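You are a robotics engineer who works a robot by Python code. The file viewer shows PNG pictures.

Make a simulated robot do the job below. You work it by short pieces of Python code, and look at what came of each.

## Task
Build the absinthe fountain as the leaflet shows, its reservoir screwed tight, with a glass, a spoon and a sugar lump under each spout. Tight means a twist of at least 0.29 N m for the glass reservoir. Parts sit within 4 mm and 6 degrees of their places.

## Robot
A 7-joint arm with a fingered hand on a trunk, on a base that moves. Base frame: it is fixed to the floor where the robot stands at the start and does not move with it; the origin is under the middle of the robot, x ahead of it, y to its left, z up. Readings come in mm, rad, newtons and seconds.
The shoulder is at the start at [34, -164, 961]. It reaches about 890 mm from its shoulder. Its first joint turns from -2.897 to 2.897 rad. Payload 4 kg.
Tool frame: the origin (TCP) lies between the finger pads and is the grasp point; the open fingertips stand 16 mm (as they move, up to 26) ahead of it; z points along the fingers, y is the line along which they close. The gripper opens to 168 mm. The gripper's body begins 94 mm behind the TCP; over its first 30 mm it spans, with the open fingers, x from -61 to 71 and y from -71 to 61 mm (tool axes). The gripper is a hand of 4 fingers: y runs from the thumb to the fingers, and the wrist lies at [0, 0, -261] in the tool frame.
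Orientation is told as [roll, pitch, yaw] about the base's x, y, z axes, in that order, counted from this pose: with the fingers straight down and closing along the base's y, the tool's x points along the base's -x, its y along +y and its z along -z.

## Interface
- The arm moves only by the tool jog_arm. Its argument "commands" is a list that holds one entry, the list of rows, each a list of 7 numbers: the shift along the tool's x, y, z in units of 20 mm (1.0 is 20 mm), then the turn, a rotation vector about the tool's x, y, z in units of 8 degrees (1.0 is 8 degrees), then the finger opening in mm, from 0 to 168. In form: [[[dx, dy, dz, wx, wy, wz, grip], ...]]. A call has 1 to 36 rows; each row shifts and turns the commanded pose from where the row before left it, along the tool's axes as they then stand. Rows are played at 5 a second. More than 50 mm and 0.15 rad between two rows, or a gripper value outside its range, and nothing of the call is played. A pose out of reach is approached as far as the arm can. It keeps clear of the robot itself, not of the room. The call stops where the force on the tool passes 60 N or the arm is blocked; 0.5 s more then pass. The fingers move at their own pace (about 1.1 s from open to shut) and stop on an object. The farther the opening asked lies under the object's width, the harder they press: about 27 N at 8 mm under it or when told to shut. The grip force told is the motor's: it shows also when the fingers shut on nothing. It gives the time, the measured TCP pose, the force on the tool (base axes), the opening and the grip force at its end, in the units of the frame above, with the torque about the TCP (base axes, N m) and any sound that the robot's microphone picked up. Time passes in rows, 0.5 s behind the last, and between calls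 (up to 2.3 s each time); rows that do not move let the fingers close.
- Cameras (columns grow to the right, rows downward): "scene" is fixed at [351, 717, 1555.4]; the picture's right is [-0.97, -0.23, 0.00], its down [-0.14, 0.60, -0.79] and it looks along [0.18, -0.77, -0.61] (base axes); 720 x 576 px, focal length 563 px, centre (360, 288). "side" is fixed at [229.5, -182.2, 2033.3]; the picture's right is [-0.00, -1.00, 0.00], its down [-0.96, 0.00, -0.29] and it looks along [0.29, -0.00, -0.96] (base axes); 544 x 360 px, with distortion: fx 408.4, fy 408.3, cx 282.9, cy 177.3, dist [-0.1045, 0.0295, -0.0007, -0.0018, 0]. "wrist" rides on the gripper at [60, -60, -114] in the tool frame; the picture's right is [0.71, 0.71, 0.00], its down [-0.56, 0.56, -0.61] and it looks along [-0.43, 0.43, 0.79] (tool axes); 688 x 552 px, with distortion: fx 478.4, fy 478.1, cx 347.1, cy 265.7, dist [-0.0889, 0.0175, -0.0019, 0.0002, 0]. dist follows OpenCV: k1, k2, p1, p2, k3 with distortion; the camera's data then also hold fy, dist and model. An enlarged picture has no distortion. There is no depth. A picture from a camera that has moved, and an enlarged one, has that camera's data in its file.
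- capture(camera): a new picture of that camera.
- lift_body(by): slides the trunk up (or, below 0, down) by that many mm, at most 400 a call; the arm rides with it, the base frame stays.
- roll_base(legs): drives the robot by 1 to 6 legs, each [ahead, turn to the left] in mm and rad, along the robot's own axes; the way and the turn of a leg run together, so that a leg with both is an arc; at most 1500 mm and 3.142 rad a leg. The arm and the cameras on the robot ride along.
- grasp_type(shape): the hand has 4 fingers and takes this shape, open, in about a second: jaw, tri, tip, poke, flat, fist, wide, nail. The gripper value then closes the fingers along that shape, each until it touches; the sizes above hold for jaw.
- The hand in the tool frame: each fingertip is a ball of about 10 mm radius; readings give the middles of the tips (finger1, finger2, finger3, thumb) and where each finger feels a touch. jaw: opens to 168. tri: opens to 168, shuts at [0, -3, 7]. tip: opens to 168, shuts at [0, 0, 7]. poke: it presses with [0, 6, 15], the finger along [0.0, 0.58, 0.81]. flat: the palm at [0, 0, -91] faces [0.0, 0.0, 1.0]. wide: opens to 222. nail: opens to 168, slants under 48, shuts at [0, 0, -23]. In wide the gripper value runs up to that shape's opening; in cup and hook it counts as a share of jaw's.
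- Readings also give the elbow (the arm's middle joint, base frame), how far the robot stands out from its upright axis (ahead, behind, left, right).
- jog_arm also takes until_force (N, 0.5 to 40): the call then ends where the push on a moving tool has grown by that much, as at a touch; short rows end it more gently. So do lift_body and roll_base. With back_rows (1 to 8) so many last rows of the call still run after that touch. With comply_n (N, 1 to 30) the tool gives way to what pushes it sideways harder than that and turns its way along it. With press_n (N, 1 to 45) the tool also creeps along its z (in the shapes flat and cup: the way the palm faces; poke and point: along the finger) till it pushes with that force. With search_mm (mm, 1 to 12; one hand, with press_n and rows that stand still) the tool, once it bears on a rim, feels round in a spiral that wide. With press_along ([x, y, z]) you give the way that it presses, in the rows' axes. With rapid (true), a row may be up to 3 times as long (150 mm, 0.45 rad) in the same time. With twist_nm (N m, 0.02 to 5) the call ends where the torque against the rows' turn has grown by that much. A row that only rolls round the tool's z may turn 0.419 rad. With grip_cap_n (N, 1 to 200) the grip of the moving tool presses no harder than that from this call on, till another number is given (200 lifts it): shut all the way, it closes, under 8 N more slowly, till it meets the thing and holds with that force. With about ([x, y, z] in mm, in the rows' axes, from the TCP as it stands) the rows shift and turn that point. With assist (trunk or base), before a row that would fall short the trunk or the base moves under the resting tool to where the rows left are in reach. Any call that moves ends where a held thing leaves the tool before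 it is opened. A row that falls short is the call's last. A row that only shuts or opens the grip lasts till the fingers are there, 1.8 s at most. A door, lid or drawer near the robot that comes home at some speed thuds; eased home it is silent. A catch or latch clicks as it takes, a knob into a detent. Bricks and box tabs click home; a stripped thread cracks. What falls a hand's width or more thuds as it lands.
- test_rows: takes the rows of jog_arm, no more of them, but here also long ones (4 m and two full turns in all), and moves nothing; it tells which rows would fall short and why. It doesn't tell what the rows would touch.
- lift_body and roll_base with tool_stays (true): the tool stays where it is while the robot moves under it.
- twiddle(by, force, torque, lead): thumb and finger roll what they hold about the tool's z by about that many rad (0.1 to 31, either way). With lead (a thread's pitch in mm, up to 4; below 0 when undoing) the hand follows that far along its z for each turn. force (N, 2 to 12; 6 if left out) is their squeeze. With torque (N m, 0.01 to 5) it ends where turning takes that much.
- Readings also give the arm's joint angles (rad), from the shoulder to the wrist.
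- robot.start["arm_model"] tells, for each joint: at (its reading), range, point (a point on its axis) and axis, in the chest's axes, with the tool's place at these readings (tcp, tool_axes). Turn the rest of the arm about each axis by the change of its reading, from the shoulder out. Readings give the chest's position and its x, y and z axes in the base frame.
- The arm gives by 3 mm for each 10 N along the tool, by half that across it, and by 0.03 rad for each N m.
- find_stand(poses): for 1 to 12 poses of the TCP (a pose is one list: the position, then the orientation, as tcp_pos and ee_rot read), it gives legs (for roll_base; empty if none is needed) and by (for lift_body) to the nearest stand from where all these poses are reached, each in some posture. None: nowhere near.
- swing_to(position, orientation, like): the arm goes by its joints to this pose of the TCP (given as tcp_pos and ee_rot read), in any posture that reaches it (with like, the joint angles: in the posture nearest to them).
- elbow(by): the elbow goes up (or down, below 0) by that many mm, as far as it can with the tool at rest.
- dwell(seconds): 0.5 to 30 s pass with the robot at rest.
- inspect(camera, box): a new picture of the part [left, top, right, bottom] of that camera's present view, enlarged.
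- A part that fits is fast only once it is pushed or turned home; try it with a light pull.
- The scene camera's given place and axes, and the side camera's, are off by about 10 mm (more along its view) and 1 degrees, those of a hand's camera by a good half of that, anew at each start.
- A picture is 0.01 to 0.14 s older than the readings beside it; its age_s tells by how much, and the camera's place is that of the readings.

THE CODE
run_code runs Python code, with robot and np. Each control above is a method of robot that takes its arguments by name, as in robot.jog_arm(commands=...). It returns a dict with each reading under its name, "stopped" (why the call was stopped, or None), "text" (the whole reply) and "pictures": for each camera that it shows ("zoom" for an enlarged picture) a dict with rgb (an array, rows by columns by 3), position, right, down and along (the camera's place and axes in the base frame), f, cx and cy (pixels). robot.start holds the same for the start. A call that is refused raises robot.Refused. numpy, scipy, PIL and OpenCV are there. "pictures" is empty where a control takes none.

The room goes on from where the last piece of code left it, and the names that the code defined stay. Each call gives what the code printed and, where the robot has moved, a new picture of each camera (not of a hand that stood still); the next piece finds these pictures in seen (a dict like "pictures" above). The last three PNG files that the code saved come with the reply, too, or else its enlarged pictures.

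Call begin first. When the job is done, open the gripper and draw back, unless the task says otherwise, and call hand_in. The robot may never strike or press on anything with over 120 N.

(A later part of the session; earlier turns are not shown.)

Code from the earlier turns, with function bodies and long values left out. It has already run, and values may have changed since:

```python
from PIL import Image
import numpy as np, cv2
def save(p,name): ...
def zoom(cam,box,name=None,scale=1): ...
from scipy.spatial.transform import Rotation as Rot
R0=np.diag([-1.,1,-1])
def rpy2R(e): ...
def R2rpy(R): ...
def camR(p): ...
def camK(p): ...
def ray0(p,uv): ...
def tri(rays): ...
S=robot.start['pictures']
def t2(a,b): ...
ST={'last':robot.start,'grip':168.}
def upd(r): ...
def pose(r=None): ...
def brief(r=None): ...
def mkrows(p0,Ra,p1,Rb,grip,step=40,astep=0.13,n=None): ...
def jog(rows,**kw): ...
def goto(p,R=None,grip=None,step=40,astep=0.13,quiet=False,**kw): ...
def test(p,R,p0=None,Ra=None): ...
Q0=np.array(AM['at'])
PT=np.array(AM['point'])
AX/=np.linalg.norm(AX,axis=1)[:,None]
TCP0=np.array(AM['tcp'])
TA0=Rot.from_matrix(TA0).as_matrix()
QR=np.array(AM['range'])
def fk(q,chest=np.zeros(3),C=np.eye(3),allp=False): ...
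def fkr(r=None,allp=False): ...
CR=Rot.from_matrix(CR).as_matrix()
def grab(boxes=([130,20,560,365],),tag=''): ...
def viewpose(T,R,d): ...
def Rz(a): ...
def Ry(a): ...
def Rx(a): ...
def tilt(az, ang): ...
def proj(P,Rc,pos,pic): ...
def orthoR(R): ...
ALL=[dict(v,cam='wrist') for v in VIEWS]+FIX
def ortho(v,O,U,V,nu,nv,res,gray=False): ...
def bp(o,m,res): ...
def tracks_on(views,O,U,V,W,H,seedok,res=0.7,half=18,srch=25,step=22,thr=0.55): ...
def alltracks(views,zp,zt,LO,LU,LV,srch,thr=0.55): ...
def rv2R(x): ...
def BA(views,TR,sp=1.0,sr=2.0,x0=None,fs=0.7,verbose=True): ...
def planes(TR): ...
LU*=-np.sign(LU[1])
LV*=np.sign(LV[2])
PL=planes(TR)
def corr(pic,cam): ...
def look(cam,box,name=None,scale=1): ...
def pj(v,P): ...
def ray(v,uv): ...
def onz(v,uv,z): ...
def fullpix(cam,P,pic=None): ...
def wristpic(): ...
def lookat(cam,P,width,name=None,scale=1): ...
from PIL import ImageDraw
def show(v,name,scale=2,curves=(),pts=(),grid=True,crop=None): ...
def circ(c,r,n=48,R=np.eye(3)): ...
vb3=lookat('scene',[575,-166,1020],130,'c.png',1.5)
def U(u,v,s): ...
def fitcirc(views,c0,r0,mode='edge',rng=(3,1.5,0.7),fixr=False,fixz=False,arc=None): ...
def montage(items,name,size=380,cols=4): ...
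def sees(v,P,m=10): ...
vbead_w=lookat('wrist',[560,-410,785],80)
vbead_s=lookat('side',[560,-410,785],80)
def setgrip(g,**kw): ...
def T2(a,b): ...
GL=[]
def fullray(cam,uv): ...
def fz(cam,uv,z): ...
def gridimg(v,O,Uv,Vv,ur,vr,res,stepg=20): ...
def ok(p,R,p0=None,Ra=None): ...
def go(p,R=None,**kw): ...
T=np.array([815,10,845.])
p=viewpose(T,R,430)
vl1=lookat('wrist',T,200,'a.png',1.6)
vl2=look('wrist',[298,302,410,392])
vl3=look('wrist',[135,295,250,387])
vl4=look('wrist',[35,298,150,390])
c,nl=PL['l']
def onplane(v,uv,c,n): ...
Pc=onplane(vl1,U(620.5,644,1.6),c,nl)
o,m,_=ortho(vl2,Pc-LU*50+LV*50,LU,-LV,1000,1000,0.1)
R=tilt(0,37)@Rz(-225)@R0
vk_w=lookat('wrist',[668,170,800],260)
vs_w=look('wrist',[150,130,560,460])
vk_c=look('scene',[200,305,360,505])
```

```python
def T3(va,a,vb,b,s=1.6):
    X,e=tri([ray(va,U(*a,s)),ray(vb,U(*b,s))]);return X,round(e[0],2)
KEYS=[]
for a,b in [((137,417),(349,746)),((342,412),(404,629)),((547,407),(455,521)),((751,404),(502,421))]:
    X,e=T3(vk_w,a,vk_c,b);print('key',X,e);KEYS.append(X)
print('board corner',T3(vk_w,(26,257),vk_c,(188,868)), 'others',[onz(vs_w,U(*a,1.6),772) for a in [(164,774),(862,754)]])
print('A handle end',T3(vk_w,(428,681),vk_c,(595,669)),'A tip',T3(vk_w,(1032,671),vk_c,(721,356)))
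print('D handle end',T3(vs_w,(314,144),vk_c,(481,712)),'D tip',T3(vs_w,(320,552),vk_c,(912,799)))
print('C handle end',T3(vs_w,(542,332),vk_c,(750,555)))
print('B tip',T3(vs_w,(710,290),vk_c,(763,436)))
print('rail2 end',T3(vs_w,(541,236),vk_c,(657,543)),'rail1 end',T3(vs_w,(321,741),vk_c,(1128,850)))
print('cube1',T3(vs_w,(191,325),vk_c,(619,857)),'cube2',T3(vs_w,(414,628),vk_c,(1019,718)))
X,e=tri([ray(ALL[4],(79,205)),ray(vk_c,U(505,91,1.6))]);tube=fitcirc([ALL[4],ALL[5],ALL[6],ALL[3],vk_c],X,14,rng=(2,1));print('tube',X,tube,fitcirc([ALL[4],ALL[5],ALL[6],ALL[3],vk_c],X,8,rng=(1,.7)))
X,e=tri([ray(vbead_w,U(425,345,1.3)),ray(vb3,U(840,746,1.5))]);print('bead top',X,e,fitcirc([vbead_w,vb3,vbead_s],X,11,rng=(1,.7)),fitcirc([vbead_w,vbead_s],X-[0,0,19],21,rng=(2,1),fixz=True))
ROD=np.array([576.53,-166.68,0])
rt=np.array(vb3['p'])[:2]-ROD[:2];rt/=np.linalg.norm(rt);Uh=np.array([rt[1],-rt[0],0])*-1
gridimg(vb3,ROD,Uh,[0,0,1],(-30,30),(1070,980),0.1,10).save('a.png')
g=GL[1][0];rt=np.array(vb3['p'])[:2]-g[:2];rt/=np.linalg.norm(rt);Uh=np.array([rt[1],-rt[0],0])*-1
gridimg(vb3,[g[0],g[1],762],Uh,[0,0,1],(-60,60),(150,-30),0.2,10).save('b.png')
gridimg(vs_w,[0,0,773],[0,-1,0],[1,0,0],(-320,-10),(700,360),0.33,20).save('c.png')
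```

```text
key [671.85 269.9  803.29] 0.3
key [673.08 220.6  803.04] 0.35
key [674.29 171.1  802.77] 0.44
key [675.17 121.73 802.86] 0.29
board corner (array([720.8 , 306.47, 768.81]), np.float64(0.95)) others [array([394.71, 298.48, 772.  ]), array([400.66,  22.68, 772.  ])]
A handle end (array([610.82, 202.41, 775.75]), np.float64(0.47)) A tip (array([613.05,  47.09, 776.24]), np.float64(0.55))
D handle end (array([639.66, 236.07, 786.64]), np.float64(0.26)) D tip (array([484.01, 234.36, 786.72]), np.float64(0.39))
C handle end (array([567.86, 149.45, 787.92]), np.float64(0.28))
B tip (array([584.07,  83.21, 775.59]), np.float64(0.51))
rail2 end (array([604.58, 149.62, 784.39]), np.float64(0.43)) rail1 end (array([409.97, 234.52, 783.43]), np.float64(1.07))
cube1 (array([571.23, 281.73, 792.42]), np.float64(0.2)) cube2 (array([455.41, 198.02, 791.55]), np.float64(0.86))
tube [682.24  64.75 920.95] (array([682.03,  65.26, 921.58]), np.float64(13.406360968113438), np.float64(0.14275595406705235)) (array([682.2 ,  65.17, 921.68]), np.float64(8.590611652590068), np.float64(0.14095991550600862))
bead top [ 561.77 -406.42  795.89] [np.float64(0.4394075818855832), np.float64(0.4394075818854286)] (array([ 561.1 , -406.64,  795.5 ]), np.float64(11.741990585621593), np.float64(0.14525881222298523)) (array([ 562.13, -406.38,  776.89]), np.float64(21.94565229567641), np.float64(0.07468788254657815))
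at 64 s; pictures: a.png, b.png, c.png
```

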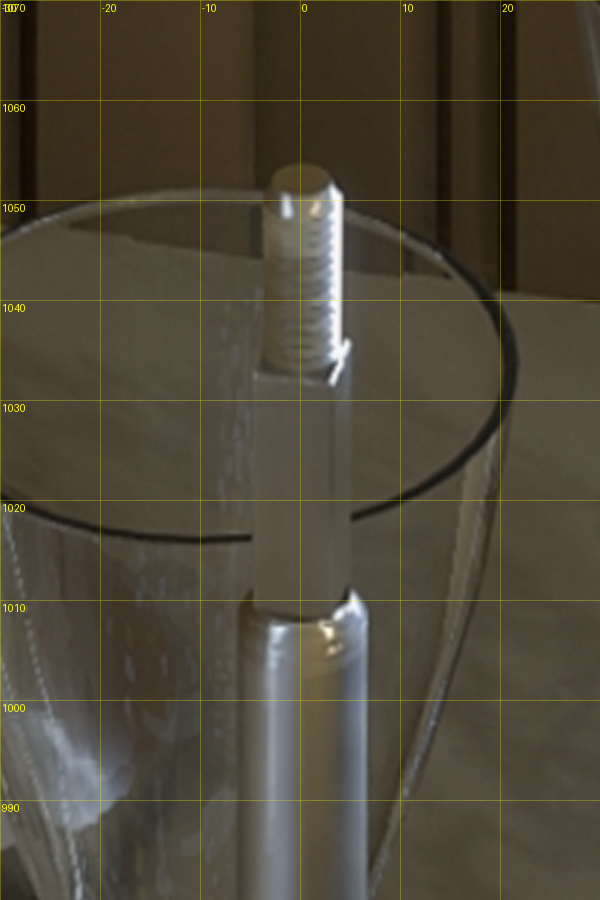

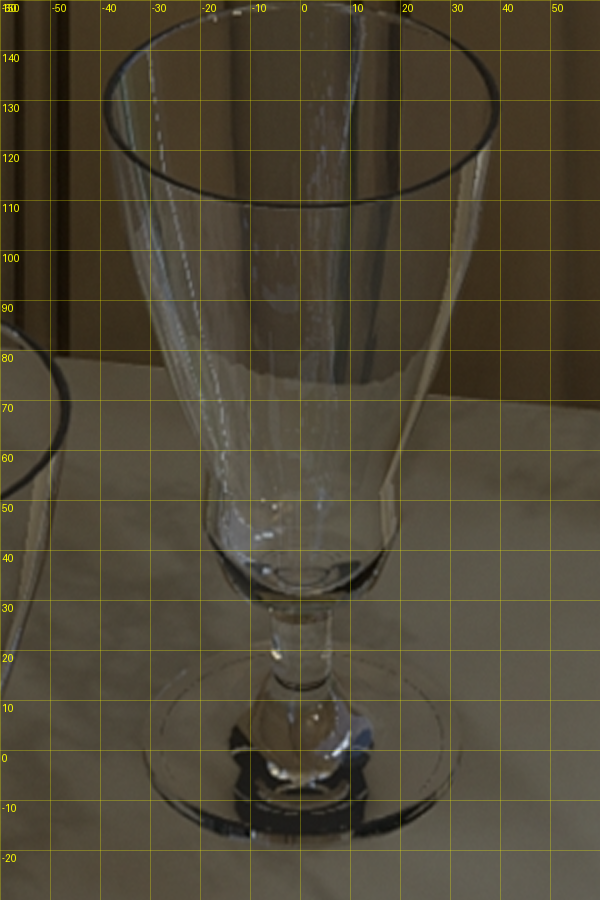

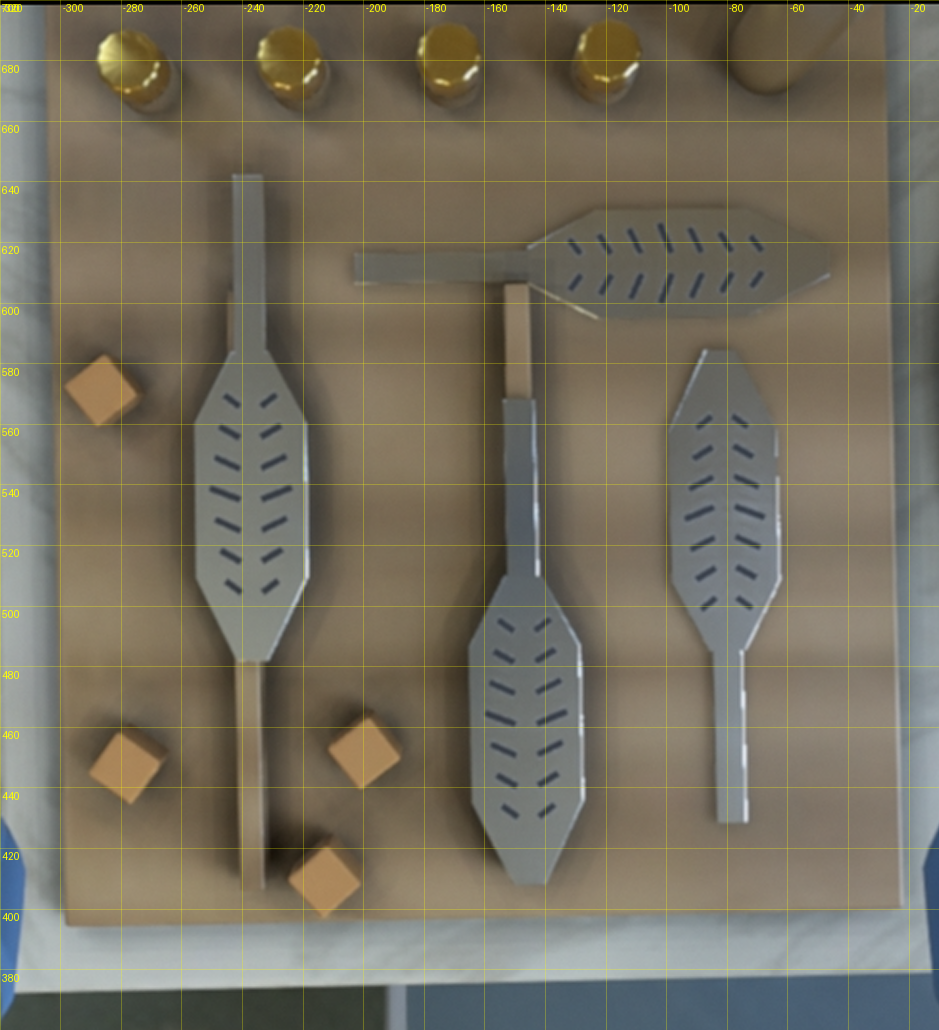

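```python
vw_s=look('side',[340,0,544,140]);vw_s2=look('side',[360,220,544,345]);vw_c=look('scene',[130,0,560,300])
def sweep(va,vb,O,Uv,Vv,W,H,N,rng):
    out=[]
    for d in rng:
        a,ma,_=ortho(va,np.array(O)+np.array(N)*d,Uv,Vv,int(W/2),int(H/2),2,True);b,mb,_=ortho(vb,np.array(O)+np.array(N)*d,Uv,Vv,int(W/2),int(H/2),2,True)
        m=ma&mb
        A=bp(a,ma,1)[m];B=bp(b,mb,1)[m];out.append(np.corrcoef(A,B)[0,1] if m.sum()>100 else 0)
    return rng[int(np.argmax(out))],round(max(out),2)
ca,sa=np.cos(np.radians(1.22)),np.sin(np.radians(1.22));EX=np.array([ca,sa,0]);EY=np.array([-sa,ca,0])
print('back',sweep(vw_s,vw_c,[1020,-400,1000],-EY,[0,0,-1],240,200,EX,np.arange(-20,140,2.)))
print('right',sweep(vw_s,vw_c,[1000,-650,1000],-EX,[0,0,-1],300,200,-EY,np.arange(-20,200,2.)))
show(vw_s,'a.png',1.8);show(vw_s2,'b.png',1.8);show(vw_c,'c.png',1.5)
def f2(a,b):
    X,e=tri([fullray('scene',a),fullray('side',b)]);return X,round(e[0],1)
print('base corner',fz('side',(187,295),300),f2((484,476),(289,298)))
```

```text
back (np.float64(48.0), np.float64(0.81))
right (np.float64(60.0), np.float64(0.55))
base corner [243.1  207.57 300.  ] (array([ 238.51, -214.96,  226.16]), np.float64(4.2))
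at 64 s; pictures: a.png, b.png, c.png
```

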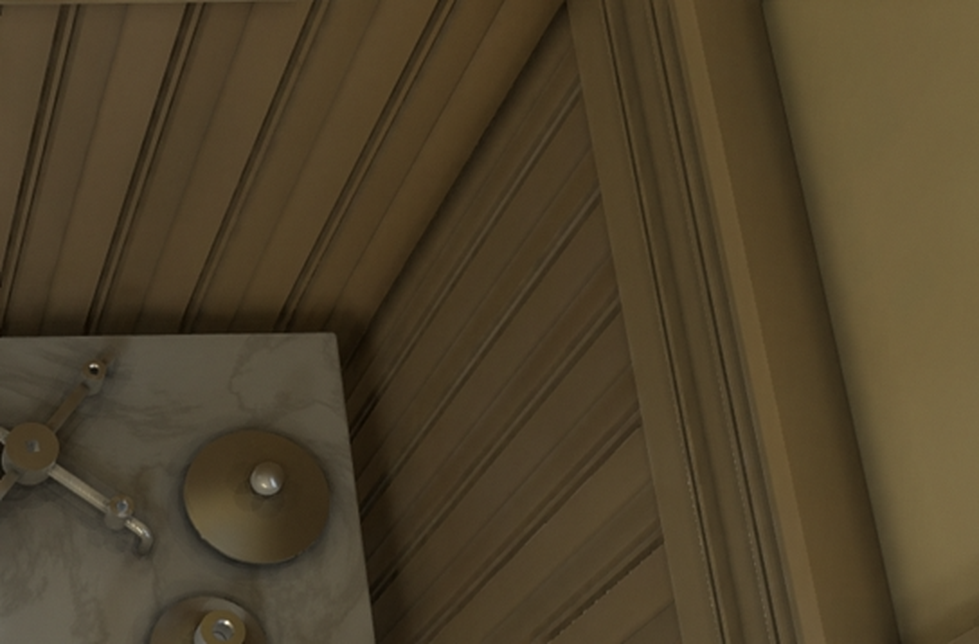

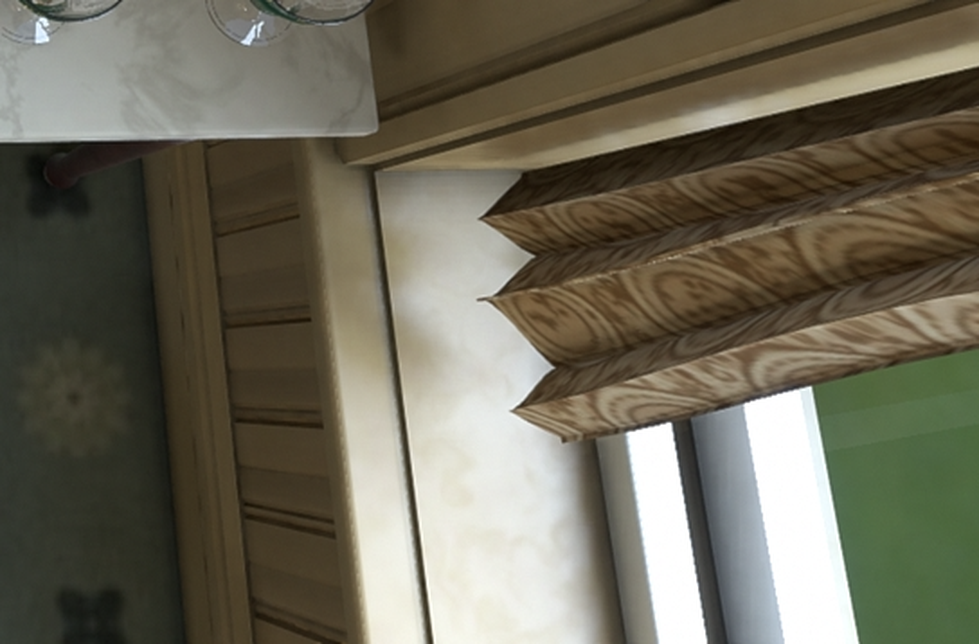

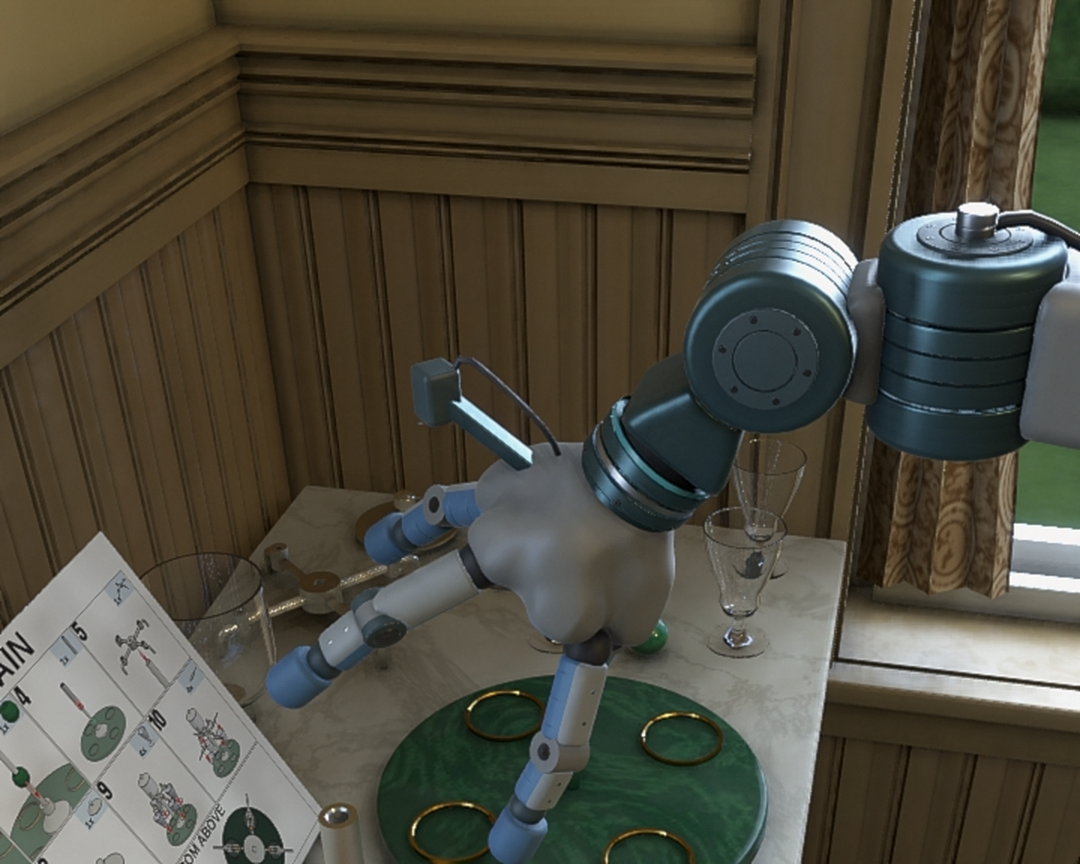

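```python
print('legs',onz(vw_s2,U(58,172,1.8),0),fz('side',(190,259),0),fz('side',(165,259),0))
wv=corr(S['wrist'],'wrist');K,d=camK(S['wrist'])
for uv in [(433,188),(457,211)]:
    n=cv2.undistortPoints(np.array([[uv]],float),K,d)[0,0];dd=wv['R']@np.array([n[0],n[1],1.]);print(wv['p']+dd*(0-wv['p'][2])/dd[2])
def wray(uv):
    n=cv2.undistortPoints(np.array([[uv]],float),K,d)[0,0];dd=wv['R']@np.array([n[0],n[1],1.]);return wv['p'],dd/np.linalg.norm(dd)
print('chest corner',tri([wray((529,160)),fullray('scene',(580,331))]))
print('led',tri([wray((567,160)),fullray('scene',(563,425))]))
print('base corner',tri([wray((485,166)),fullray('side',(187,297))]))
a=look('scene',[460,290,720,500]);b=look('side',[130,270,300,360])
show(a,'a.png',1.3);show(b,'b.png',1.6)
print(robot.find_stand(poses=[[917,-200,860,0,0,0.78],[868,-570,805,0,0,0.78],[576,-167,1230,0,0,0.78]])['text'])
```

```text
legs [ 437.73 -616.78    0.  ] [418.55 269.89   0.  ] [416.97 394.77   0.  ]
[419.85 273.11   0.  ]
[417.32 387.94   0.  ]
chest corner (array([ 139.22, -133.08,  846.98]), [np.float64(2.903814887907961), np.float64(2.903814887907919)])
led (array([126.42, -16.78, 710.83]), [np.float64(16.6574080310875), np.float64(16.657408031087524)])
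base corner (array([242.55, 236.36, 158.59]), [np.float64(7.62138670674641), np.float64(7.621386706746422)])
legs: None
by: None
at 64 s; pictures: scene, wrist, side, a.png, b.png
```

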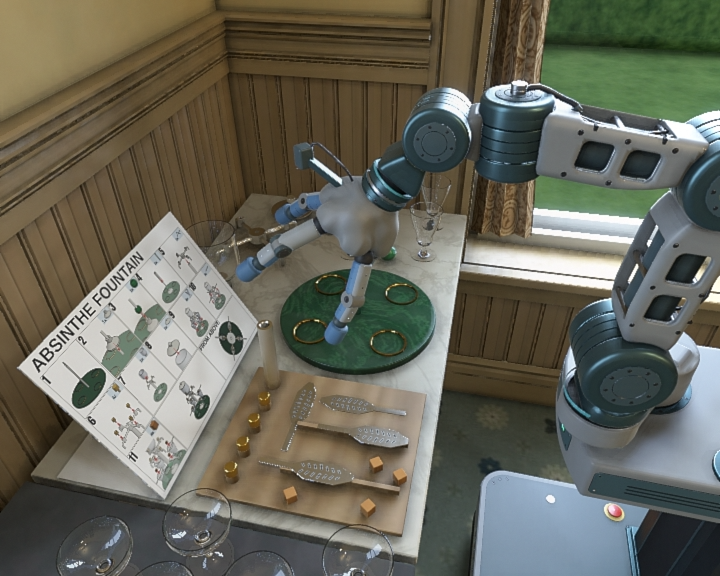

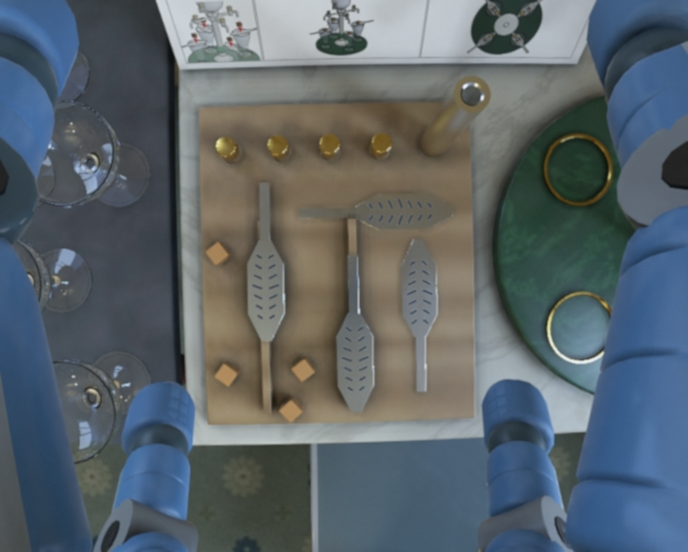

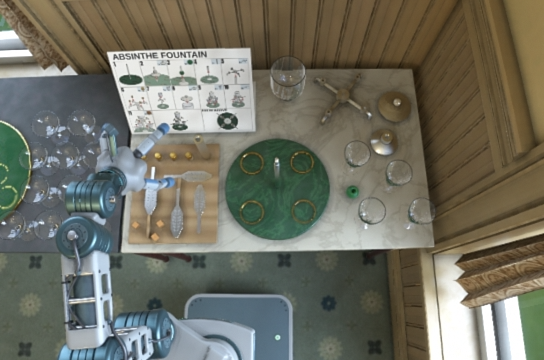

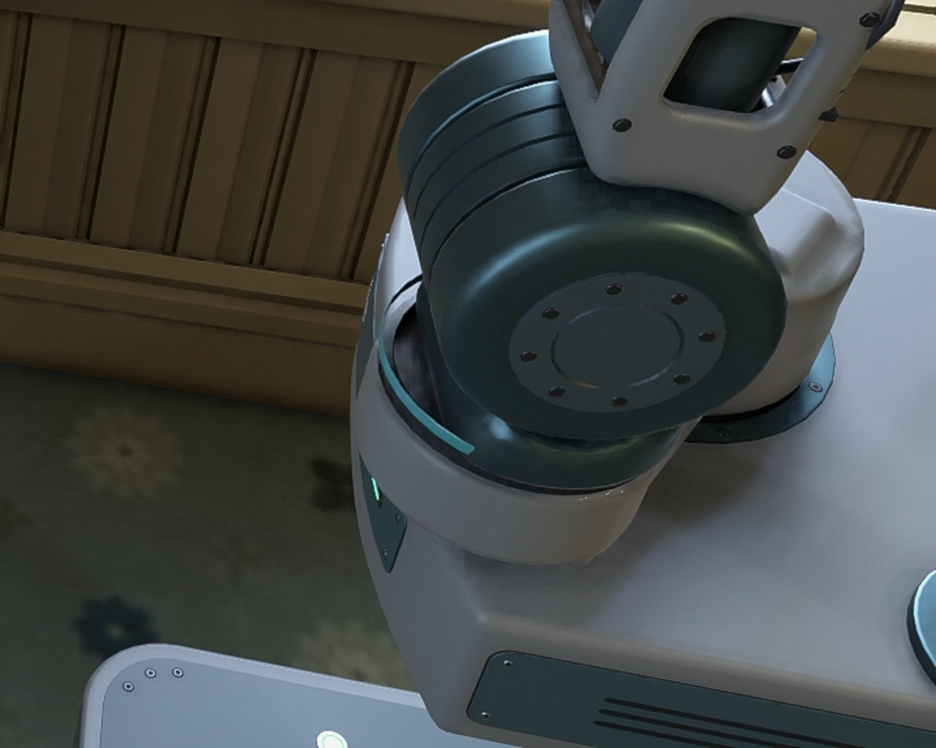

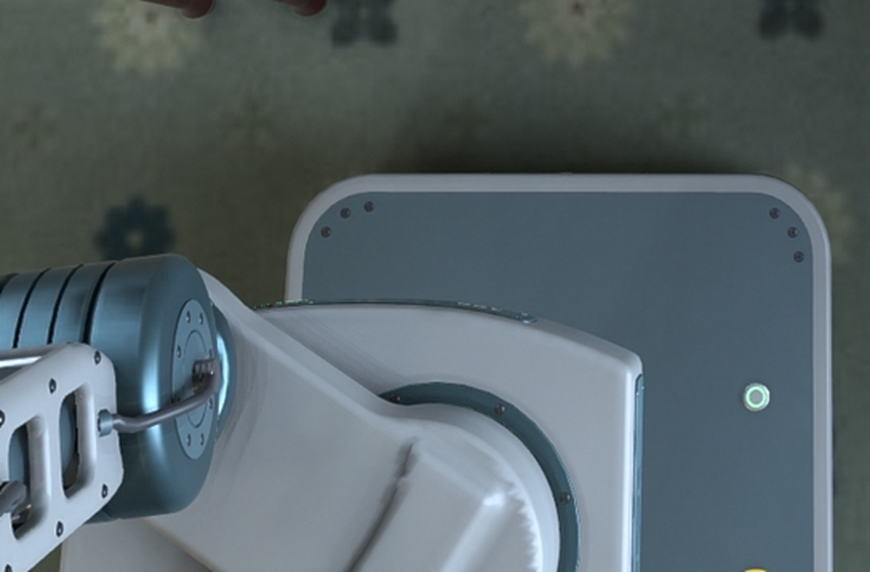

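```python
FB=np.array([45,-100.]);FL1,FL2=57.,62.
def finger2d(tip):
    tip=np.array(tip,float);d=tip-FB;D=min(np.linalg.norm(d),FL1+FL2-0.01);u=d/np.linalg.norm(d)
    a=(FL1**2-FL2**2+D*D)/(2*D);h=np.sqrt(max(FL1**2-a*a,0));k=FB+u*a+np.array([u[1],-u[0]])*h
    return k,tip
def handspheres(shape,g,g13=None):
    S_=[];lab=[]
    for nm,dv in (('f1',(1,0)),('f2',(0,1)),('f3',(-1,0)),('th',(0,-1))):
        side=nm in('f1','f3')
        gg=g if not side or g13 is None else g13
        if np.ndim(gg): gg=gg[['f1','f2','f3','th'].index(nm)]
        tip=(gg/2+9.5,7)
        if side and shape in('tip','nail'): tip=(124,-12)
        elif shape=='nail' and gg<=48: tip=(gg/2+9,-23)
        k,t=finger2d(tip)
        for s in np.linspace(0,1,6): q=FB+(k-FB)*s;S_.append([dv[0]*q[0],dv[1]*q[0],q[1],12]);lab.append(nm+'p')
        for s in np.linspace(0.17,1,7): q=k+(t-k)*s;S_.append([dv[0]*q[0],dv[1]*q[0],q[1],10 if s>0.99 else 11]);lab.append(nm+('t' if s>0.7 else 'd'))
    for z in(-106,-125):
        for a in np.arange(16)*np.pi/8: S_.append([42*np.cos(a),42*np.sin(a),z,15]);lab.append('palm')
        for a in np.arange(6)*np.pi/3: S_.append([18*np.cos(a),18*np.sin(a),z,15]);lab.append('palm')
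    for z,r in((-140,45),(-170,33),(-190,36),(-212,45)): S_.append([0,0,z,r]);lab.append('flange')
    S_.append([68,-68,-129,25]);lab.append('cam');S_.append([48,-48,-138,16]);lab.append('cam')
    return np.array(S_),lab
def armspheres(q,chest,C):
    p,R,P,A=fk(q,chest,C,True);S_=[];lab=[];Z=C[:,2]
    def add(c,r,l): S_.append([*c,r]);lab.append(l)
    for s in np.linspace(0,1,4): add(P[0]+(P[1]-P[0])*[s,s,0]+Z*(10+30*s),58,'link1')
    for s in(-25,25): add(P[2]+A[2]*s,62,'shoulder');add(P[3]+A[3]*s*.8,58,'elbow');add(P[4]+A[4]*s*.8,40,'j5');add(P[5]+A[5]*s*.8,40,'j6')
    for s in np.linspace(.2,.8,4): add(P[2]+(P[3]-P[2])*s,48,'upper');add(P[3]+(P[4]-P[3])*s,42,'fore')
    return np.array(S_),lab
# environment: signed distances
def sd_box(P,c,h,R=np.eye(3)):
    q=np.abs((P-c)@R)-h;return np.linalg.norm(np.maximum(q,0),axis=1)+np.minimum(q.max(1),0)
def sd_rev(P,xy,prof):
    r=np.linalg.norm(P[:,:2]-np.array(xy[:2]),axis=1);Q=np.c_[r,P[:,2]];V=np.array(prof,float)
    d=np.full(len(P),1e9)
    for a,b in zip(V[:-1],V[1:]):
        t=np.clip((Q-a)@(b-a)/max((b-a)@(b-a),1e-9),0,1);d=np.minimum(d,np.linalg.norm(Q-a-t[:,None]*(b-a),axis=1))
    ins=(Q[:,1]>V[0,1])&(Q[:,1]<V[-1,1])&(r<np.interp(Q[:,1],V[:,1]+np.arange(len(V))*1e-6,V[:,0]))
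    return np.where(ins,-d,d)
def sd_cap(P,a,b,r):
    a=np.array(a,float);b=np.array(b,float);t=np.clip((P-a)@(b-a)/((b-a)@(b-a)),0,1);return np.linalg.norm(P-a-t[:,None]*(b-a),axis=1)-r
def rev(xy,z,prof): 
    pr=[(r,z+h) for r,h in prof];xy=np.array(xy[:2],float);return lambda P:sd_rev(P,xy,pr)
def cyl(xy,z0,z1,r): return rev(xy,0,[(0,z0),(r,z0),(r,z1),(0,z1)])
def box(c,h,R=np.eye(3)):
    c=np.array(c,float);h=np.array(h,float);return lambda P:sd_box(P,c,h,R)
RT=Rz(1.22);ZT=762.;ZP=778.;ZB=772.5
P_BELL=[(0,0),(46,0),(46,6),(17,29),(17,50),(0,50)]
P_BEAD=[(0,0),(12,0),(19,7),(22,17),(19,27),(12,34),(0,34)]
P_GLASS=[(0,0),(32,0),(32,3),(12,8),(6,15),(6,30),(16,37),(20,46),(19,53),(33,95),(40,130),(0,130)]
P_RES=[(0,0),(22,0),(22,18),(42,26),(55,50),(56,149),(0,149)]
P_LID=[(0,0),(50,0),(50,8),(58,8),(58,12),(6,28),(6,34),(12,35),(12,48),(0,52)]
def manifold(xy,ztop,yaw):
    c=np.array([xy[0],xy[1],ztop]);fs=[cyl(xy,ztop-25,ztop,21)];segs=[]
    for k in range(4):
        a=np.radians(yaw+90*k);u=np.array([np.cos(a),np.sin(a),0])
        segs+=[(c-[0,0,12],c+u*107-[0,0,12],5),(c+u*107-[0,0,12],c+u*115-[0,0,20],4.5),(c+u*115-[0,0,20],c+u*115-[0,0,38],4.5)]
        fs.append(cyl(c+u*85,ztop-22,ztop+1.5,9.5))
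    return lambda P:np.min([f(P) for f in fs]+[sd_cap(P,*s) for s in segs],axis=0)
ENV={}
ENV['table']=box(np.array([378.3,-176.4,ZT-60])+EX*317.5+EY*7,[317.5,490,60],RT)
ENV['table2']=box([680,830,ZT-60],[320,500,60],RT)
ENV['coupes']=box([650,680,ZT+70],[260,335,75],RT)
ENV['backwall']=box([1540,-400,1000],[500,2000,1500],RT);ENV['rightwall']=box([700,-1180,1000],[2000,500,1500],RT)
c,nl=PL['l'];Lc=c+LU*(-(113-c[1]))+LV*((892-c[2])/LV[2])-nl*3
ENV['leaflet']=box(Lc,[212,152,3],np.c_[LU,LV,nl])
ENV['plate']=cyl(ROD,ZT,ZP,168);ENV['rod']=rev(ROD,0,[(0,778),(6.5,778),(6.5,1010),(5.5,1010),(5.5,1034),(4,1034),(4,1052),(0,1052)])
ENV['board']=box([560,163,ZT+5.25],[163,138,5.25],RT)
ENV['rail1']=box([507,236,ZB+6],[98,4,6],RT);ENV['rail2']=box([508,148,ZB+6],[98,4,6],RT)
BELL=np.array([737.2,-523.4]);BEAD=np.array([561.7,-406.5]);TUBE=np.array([682.1,65.2]);HUB=np.array([895.1,-387.2]);RES=np.array([917.2,-199.6]);LID=np.array([868.3,-569.6])
ENV['bell']=rev(BELL,ZT,P_BELL);ENV['bead']=rev(BEAD,ZT,P_BEAD);ENV['tube']=cyl(TUBE,ZB,921.6,14);ENV['manifold']=manifold(HUB,804.1,52.35)
ENV['res']=rev(RES,ZT,P_RES);ENV['lid']=rev(LID,ZT,P_LID)
for i,f in enumerate(GL): ENV['glass%d'%i]=rev(f[0],ZT,P_GLASS)
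for i,k in enumerate(KEYS): ENV['key%d'%i]=cyl(k,ZB,803,10.5)
CUBES=[onz(vs_w,U(*a,1.6),789) for a in [(191,325),(213,641),(414,628),(381,736)]];print(CUBES)
for i,k in enumerate(CUBES): ENV['cube%d'%i]=cyl(k,ZB,789,11.5)
def chestof(r=None):
    r=r or ST['last'];return np.array(r['chest position']),orthoR(np.array(r['chest axes']).T)
def clear(p,R,shape='jaw',g=168,q=None,chest=None,skip=(),held=None,n=4,hs=None):
    H,lab=hs or handspheres(shape,g);P=H[:,:3]@R.T+p;rad=H[:,3];lab=list(lab)
    if held is not None: P=np.r_[P,held[:,:3]@R.T+p];rad=np.r_[rad,held[:,3]];lab+=['held']*len(held)
    if q is not None:
        A,l=armspheres(q,*(chest or chestof()));P=np.r_[P,A[:,:3]];rad=np.r_[rad,A[:,3]];lab+=l
    out=[]
    for k,f in ENV.items():
        if k in skip: continue
        d=f(P)-rad;i=d.argmin();out.append((round(float(d[i]),1),k,lab[i]))
    return sorted(out)[:n]
r=ST['last'];q=np.array(r['joint angles']);p,R=pose()
print(clear(p,R,q=q))
v=look('scene',[220,40,720,440]);im=show(v,None,1.5);d=ImageDraw.Draw(im)
H,_=handspheres('jaw',168);A,_=armspheres(q,*chestof())
for s in np.r_[np.c_[H[:,:3]@R.T+p,H[:,3]],A]:
    u=pj(v,s[:3])*1.5;k=1.5*s[3]*v['pic']['f']/((s[:3]-v['p'])@v['R'][:,2]);d.ellipse([u[0]-k,u[1]-k,u[0]+k,u[1]+k],outline=(255,0,0))
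im.save('a.png')
```

```text
[array([571.1 , 282.55, 789.  ]), array([451.11, 274.84, 789.  ]), array([455.62, 198.59, 789.  ]), array([414.5 , 211.28, 789.  ])]
[(195.2, 'coupes', 'f3t'), (214.2, 'tube', 'f2t'), (216.2, 'table', 'link1'), (232.1, 'board', 'link1')]
at 64 s; pictures: a.png
```

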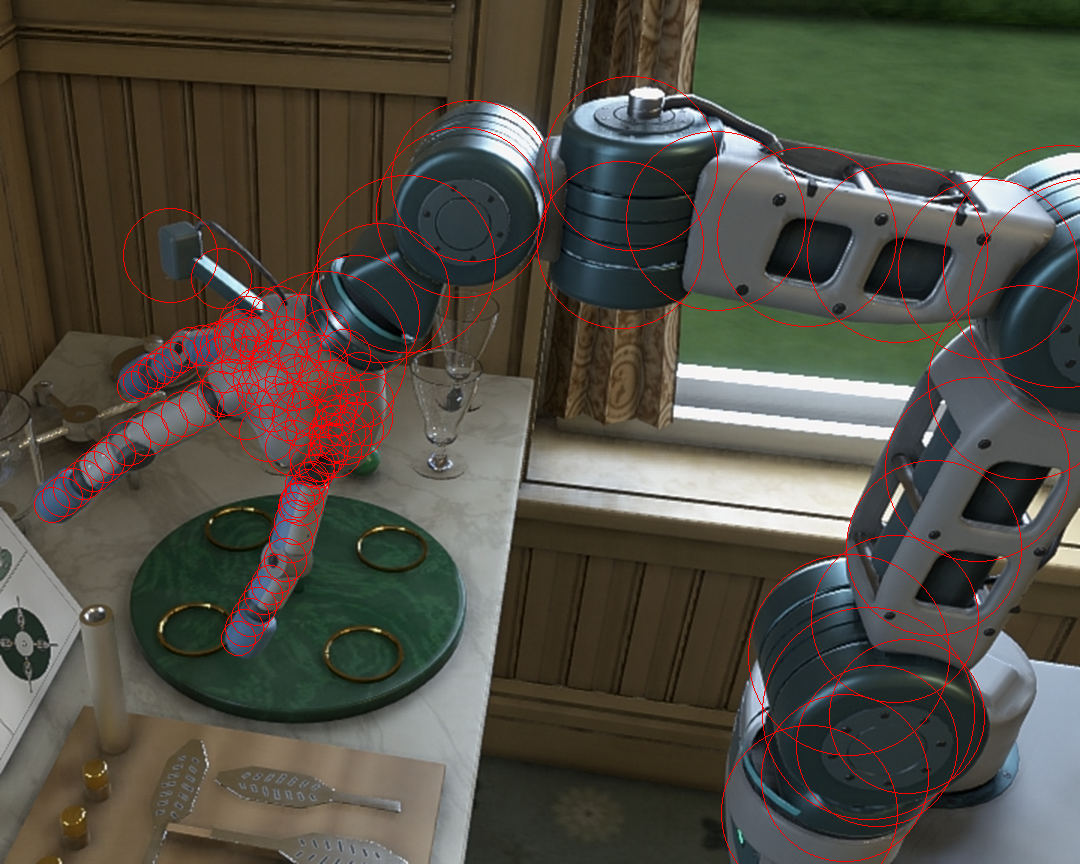

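```python
def rodr(a,t):
    K=np.array([[0,-a[2],a[1]],[a[2],0,-a[0]],[-a[1],a[0],0]]);return np.eye(3)+np.sin(t)*K+(1-np.cos(t))*K@K
def fk(q,chest=np.zeros(3),C=np.eye(3),allp=False):
    R=np.eye(3);t=np.zeros(3);pts=[];axs=[]
    for i in range(7):
        pts.append(R@PT[i]+t);axs.append(R@AX[i]);Ri=rodr(AX[i],q[i]-Q0[i]);t=R@(PT[i]-Ri@PT[i])+t;R=R@Ri
    p=C@(R@TCP0+t)+chest;Rt=C@R@TA0
    if allp: return p,Rt,np.array(pts)@C.T+chest,np.array(axs)@C.T
    return p,Rt
def ik(p,R,q,chest,C,fix1=True,it=40):
    q=np.array(q,float)
    for _ in range(it):
        pp,RR,P,A=fk(q,chest,C,True);e=np.r_[p-pp,cv2.Rodrigues(R@RR.T)[0].ravel()*300]
        if np.linalg.norm(e)<0.05: return q
        J=np.r_[np.cross(A,pp-P).T,A.T*300]
        if fix1: J[:,0]=0
        dq=J.T@np.linalg.solve(J@J.T+np.eye(6)*20,e);q+=dq/max(1,abs(dq).max()/0.5)
    return None
def margin(q): return np.minimum(q-QR[:,0],QR[:,1]-q)
def stand(x,y,h=0,lift=0): return np.array([x,y,1041.+lift]),Rz(h)
def postures(p,R,st,q1s=np.arange(-2.6,2.61,0.2)):
    chest,C=st;W=C.T@(p-R[:,2]*261-chest);out=[]
    for q1 in q1s:
        s=np.array([60+166*np.cos(q1),-166*np.sin(q1)]);d=W[:2]-s;D=np.hypot(np.linalg.norm(d),W[2])
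        if D>565: continue
        h=-np.arctan2(d[1],d[0]);q2=(h-q1+np.pi)%(2*np.pi)-np.pi
        if abs(q2)>2.6: continue
        q4=2*np.arccos(min(D/560,0.97));q3=np.arctan2(np.linalg.norm(d),W[2])-q4/2
        q=np.array([q1,q2,q3,q4,0,0,0]);_,_,P,A=fk(q,chest,C,True)
        f=(P[5]-P[4]);f/=np.linalg.norm(f);q[5]=np.arctan2(np.cross(f,R[:,2])@A[5],f@R[:,2])
        _,RR=fk(q,chest,C);q[6]=np.arctan2(RR[:,1]@R[:,0],RR[:,0]@R[:,0])
        q=ik(p,R,q,chest,C)
        if q is None: continue
        q=(q+np.pi)%(2*np.pi)-np.pi
        if margin(q).min()>0: out.append(q)
    return out
def best(p,R,st,no7=False):
    o=postures(p,R,st)
    if not o: return None,-1
    m=[margin(q)[:6 if no7 else 7].min() for q in o];return o[int(np.argmax(m))],round(max(m),2)
print(postures(*pose(),chestof())[:2],ST['last']['joint angles'])
def tiltR(az,tx,ty,flip=False):
    # fingers point down, leaned toward azimuth az by tx; pinch axis inclined by ty
    R=Rz(az)@Rx(ty)@Ry(-tx)@(Rz(180)@R0 if not flip else R0)
    return R
for tx in (30,33,36,40):
    for ty in (10,13,16):
        R=tiltR(0,tx,ty);g=33.4/np.cos(np.radians(ty));ctr=np.array([*ROD[:2],ZP+42]);p=ctr-R[:,2]*7
        H,lab=handspheres('tip',g);P=H[:,:3]@R.T+p;d=ENV['rod'](P)-H[:,3];d[[l.endswith('t') and l[:2] in('f2','th') for l in lab]]=99
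        dp=min(x for x,l in zip(d,lab) if l=='palm');df=min(x for x,l in zip(d,lab) if l[:2]=='f1');dc=min(x for x,l in zip(d,lab) if l=='cam')
        print(tx,ty,'palm %.1f f1 %.1f cam %.1f drop %.1f'%(dp,df,dc,ZP-(P[:,2]-H[:,3]).min()),R.T@[0,0,1])
```

```text
[array([-2.2 ,  2.12,  0.53,  0.87,  0.11,  1.09,  2.32]), array([-2.  ,  1.96,  0.37,  1.12,  0.04,  1.01,  2.34])] [-1.016, 0.901, -0.253, 1.854, 0.113, 0.899, 2.354]
30 10 palm 1.8 f1 1.4 cam 10.1 drop 12.9 [ 0.49 -0.17 -0.85]
30 13 palm 3.8 f1 7.1 cam 1.9 drop 12.4 [ 0.49 -0.22 -0.84]
30 16 palm 6.9 f1 12.8 cam -6.3 drop 11.8 [ 0.48 -0.28 -0.83]
33 10 palm 7.8 f1 0.9 cam 12.7 drop 18.8 [ 0.54 -0.17 -0.83]
33 13 palm 9.3 f1 6.5 cam 5.0 drop 18.3 [ 0.53 -0.22 -0.82]
33 16 palm 11.9 f1 12.1 cam -2.3 drop 17.6 [ 0.52 -0.28 -0.81]
36 10 palm 13.8 f1 1.1 cam 16.4 drop 24.6 [ 0.58 -0.17 -0.8 ]
36 13 palm 14.9 f1 6.7 cam 9.5 drop 24.0 [ 0.57 -0.22 -0.79]
36 16 palm 17.0 f1 12.3 cam 3.1 drop 23.3 [ 0.57 -0.28 -0.78]
40 10 palm 21.6 f1 0.6 cam 22.8 drop 32.2 [ 0.63 -0.17 -0.75]
40 13 palm 22.4 f1 6.3 cam 16.8 drop 31.5 [ 0.63 -0.22 -0.75]
40 16 palm 24.1 f1 11.8 cam 11.5 drop 30.6 [ 0.62 -0.28 -0.74]
at 64 s; pictures: none, as the robot has not moved
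```

```python
rows=[]
for v in ALL[:9]:
    r=v['r'];p,R=pose(r);pf,Rf=fkr(r);pf2,_=fk(np.array(r['joint angles']),np.array([0,0,1041.]))
    rows.append(np.r_[R.T@(v['p']-p),Rot.from_matrix(CR.T@R.T@v['R']).as_rotvec()*1000,Rf.T@(v['p']-pf),Rot.from_matrix(CR.T@Rf.T@v['R']).as_rotvec()*1000,Rf.T@(v['p']-pf2)])
rows=np.array(rows);print(rows);print(rows.mean(0));print(rows.std(0))
for v in ALL[:9]: print(v['r']['tcp_pos'],v['r']['chest position'], v['R0'].T@(v['p0']-pose(v['r'])[0]))
```

```text
[[  62.87  -59.94 -105.01    8.62   11.71    6.85   62.91  -60.03 -104.17    7.95   10.44    8.42   63.57  -58.95 -104.53]
 [  62.84  -60.56 -104.88    8.55    8.94    9.42   62.25  -60.83 -104.92    9.98   10.95    6.77   63.09  -60.44 -104.98]
 [  62.34  -62.13 -104.69    7.3     8.64    7.63   60.67  -61.32 -104.98    8.59   10.58    7.86   61.87  -61.43 -105.28]
 [  61.08  -61.18 -105.6     7.09   10.2     8.38   59.25  -59.97 -104.9     8.11    8.8     6.62   60.13  -60.81 -104.59]
 [  60.62  -59.54 -105.76    9.3     8.84    7.73   61.73  -57.29 -105.1     6.09    8.42    8.08   60.98  -57.91 -105.15]
 [  61.43  -59.22 -105.66    7.23    7.21    9.17   62.04  -57.79 -105.47    7.49    8.6     6.17   61.39  -58.36 -105.57]
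 [  62.68  -59.66 -106.33    8.73    9.31    6.65   62.81  -57.49 -105.47    6.47    9.82    8.18   61.75  -58.63 -105.35]
 [  63.45  -59.07 -104.89    7.03    9.37    9.22   62.21  -58.47 -104.37    8.47    7.65    7.26   61.43  -58.57 -105.72]
 [  59.71  -58.66 -105.19    6.66    9.4    11.09   61.84  -59.68 -104.01    6.83   10.38    6.75   60.93  -59.14 -105.26]]
[  61.89  -60.   -105.33    7.83    9.29    8.46   61.75  -59.21 -104.82    7.78    9.51    7.35   61.68  -59.36 -105.16]
[1.17 1.05 0.51 0.9  1.14 1.33 1.08 1.4  0.5  1.14 1.1  0.77 1.01 1.16 0.38]
[378.9, -297.2, 1170.6] [-0.6, 1.1, 1041.2] [   1.38    1.82 -143.85]
[355.3, -62.6, 1149.5] [-0.3, 0.9, 1041.0] [  -0.18    1.68 -143.46]
[440.8, 141.3, 1149.0] [-0.1, 1.2, 1041.3] [  -1.14    0.87 -144.44]
[462.0, 148.1, 1128.7] [0.1, 1.2, 1041.0] [  -2.8     3.09 -143.45]
[588.1, -62.5, 1148.8] [-0.1, 1.0, 1041.0] [  -0.99    3.88 -142.55]
[577.6, 91.3, 1150.8] [-0.1, 0.9, 1041.0] [  -0.21    3.2  -142.67]
[545.6, 2.5, 1177.0] [0.1, 1.5, 1041.1] [   1.03    2.47 -143.58]
[554.0, -197.0, 1179.2] [-1.1, 1.0, 1041.1] [   0.97    1.82 -143.3 ]
[579.2, -405.5, 1169.0] [-1.3, 0.8, 1041.1] [  -1.2     3.57 -140.75]
at 64 s; pictures: none, as the robot has not moved
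```

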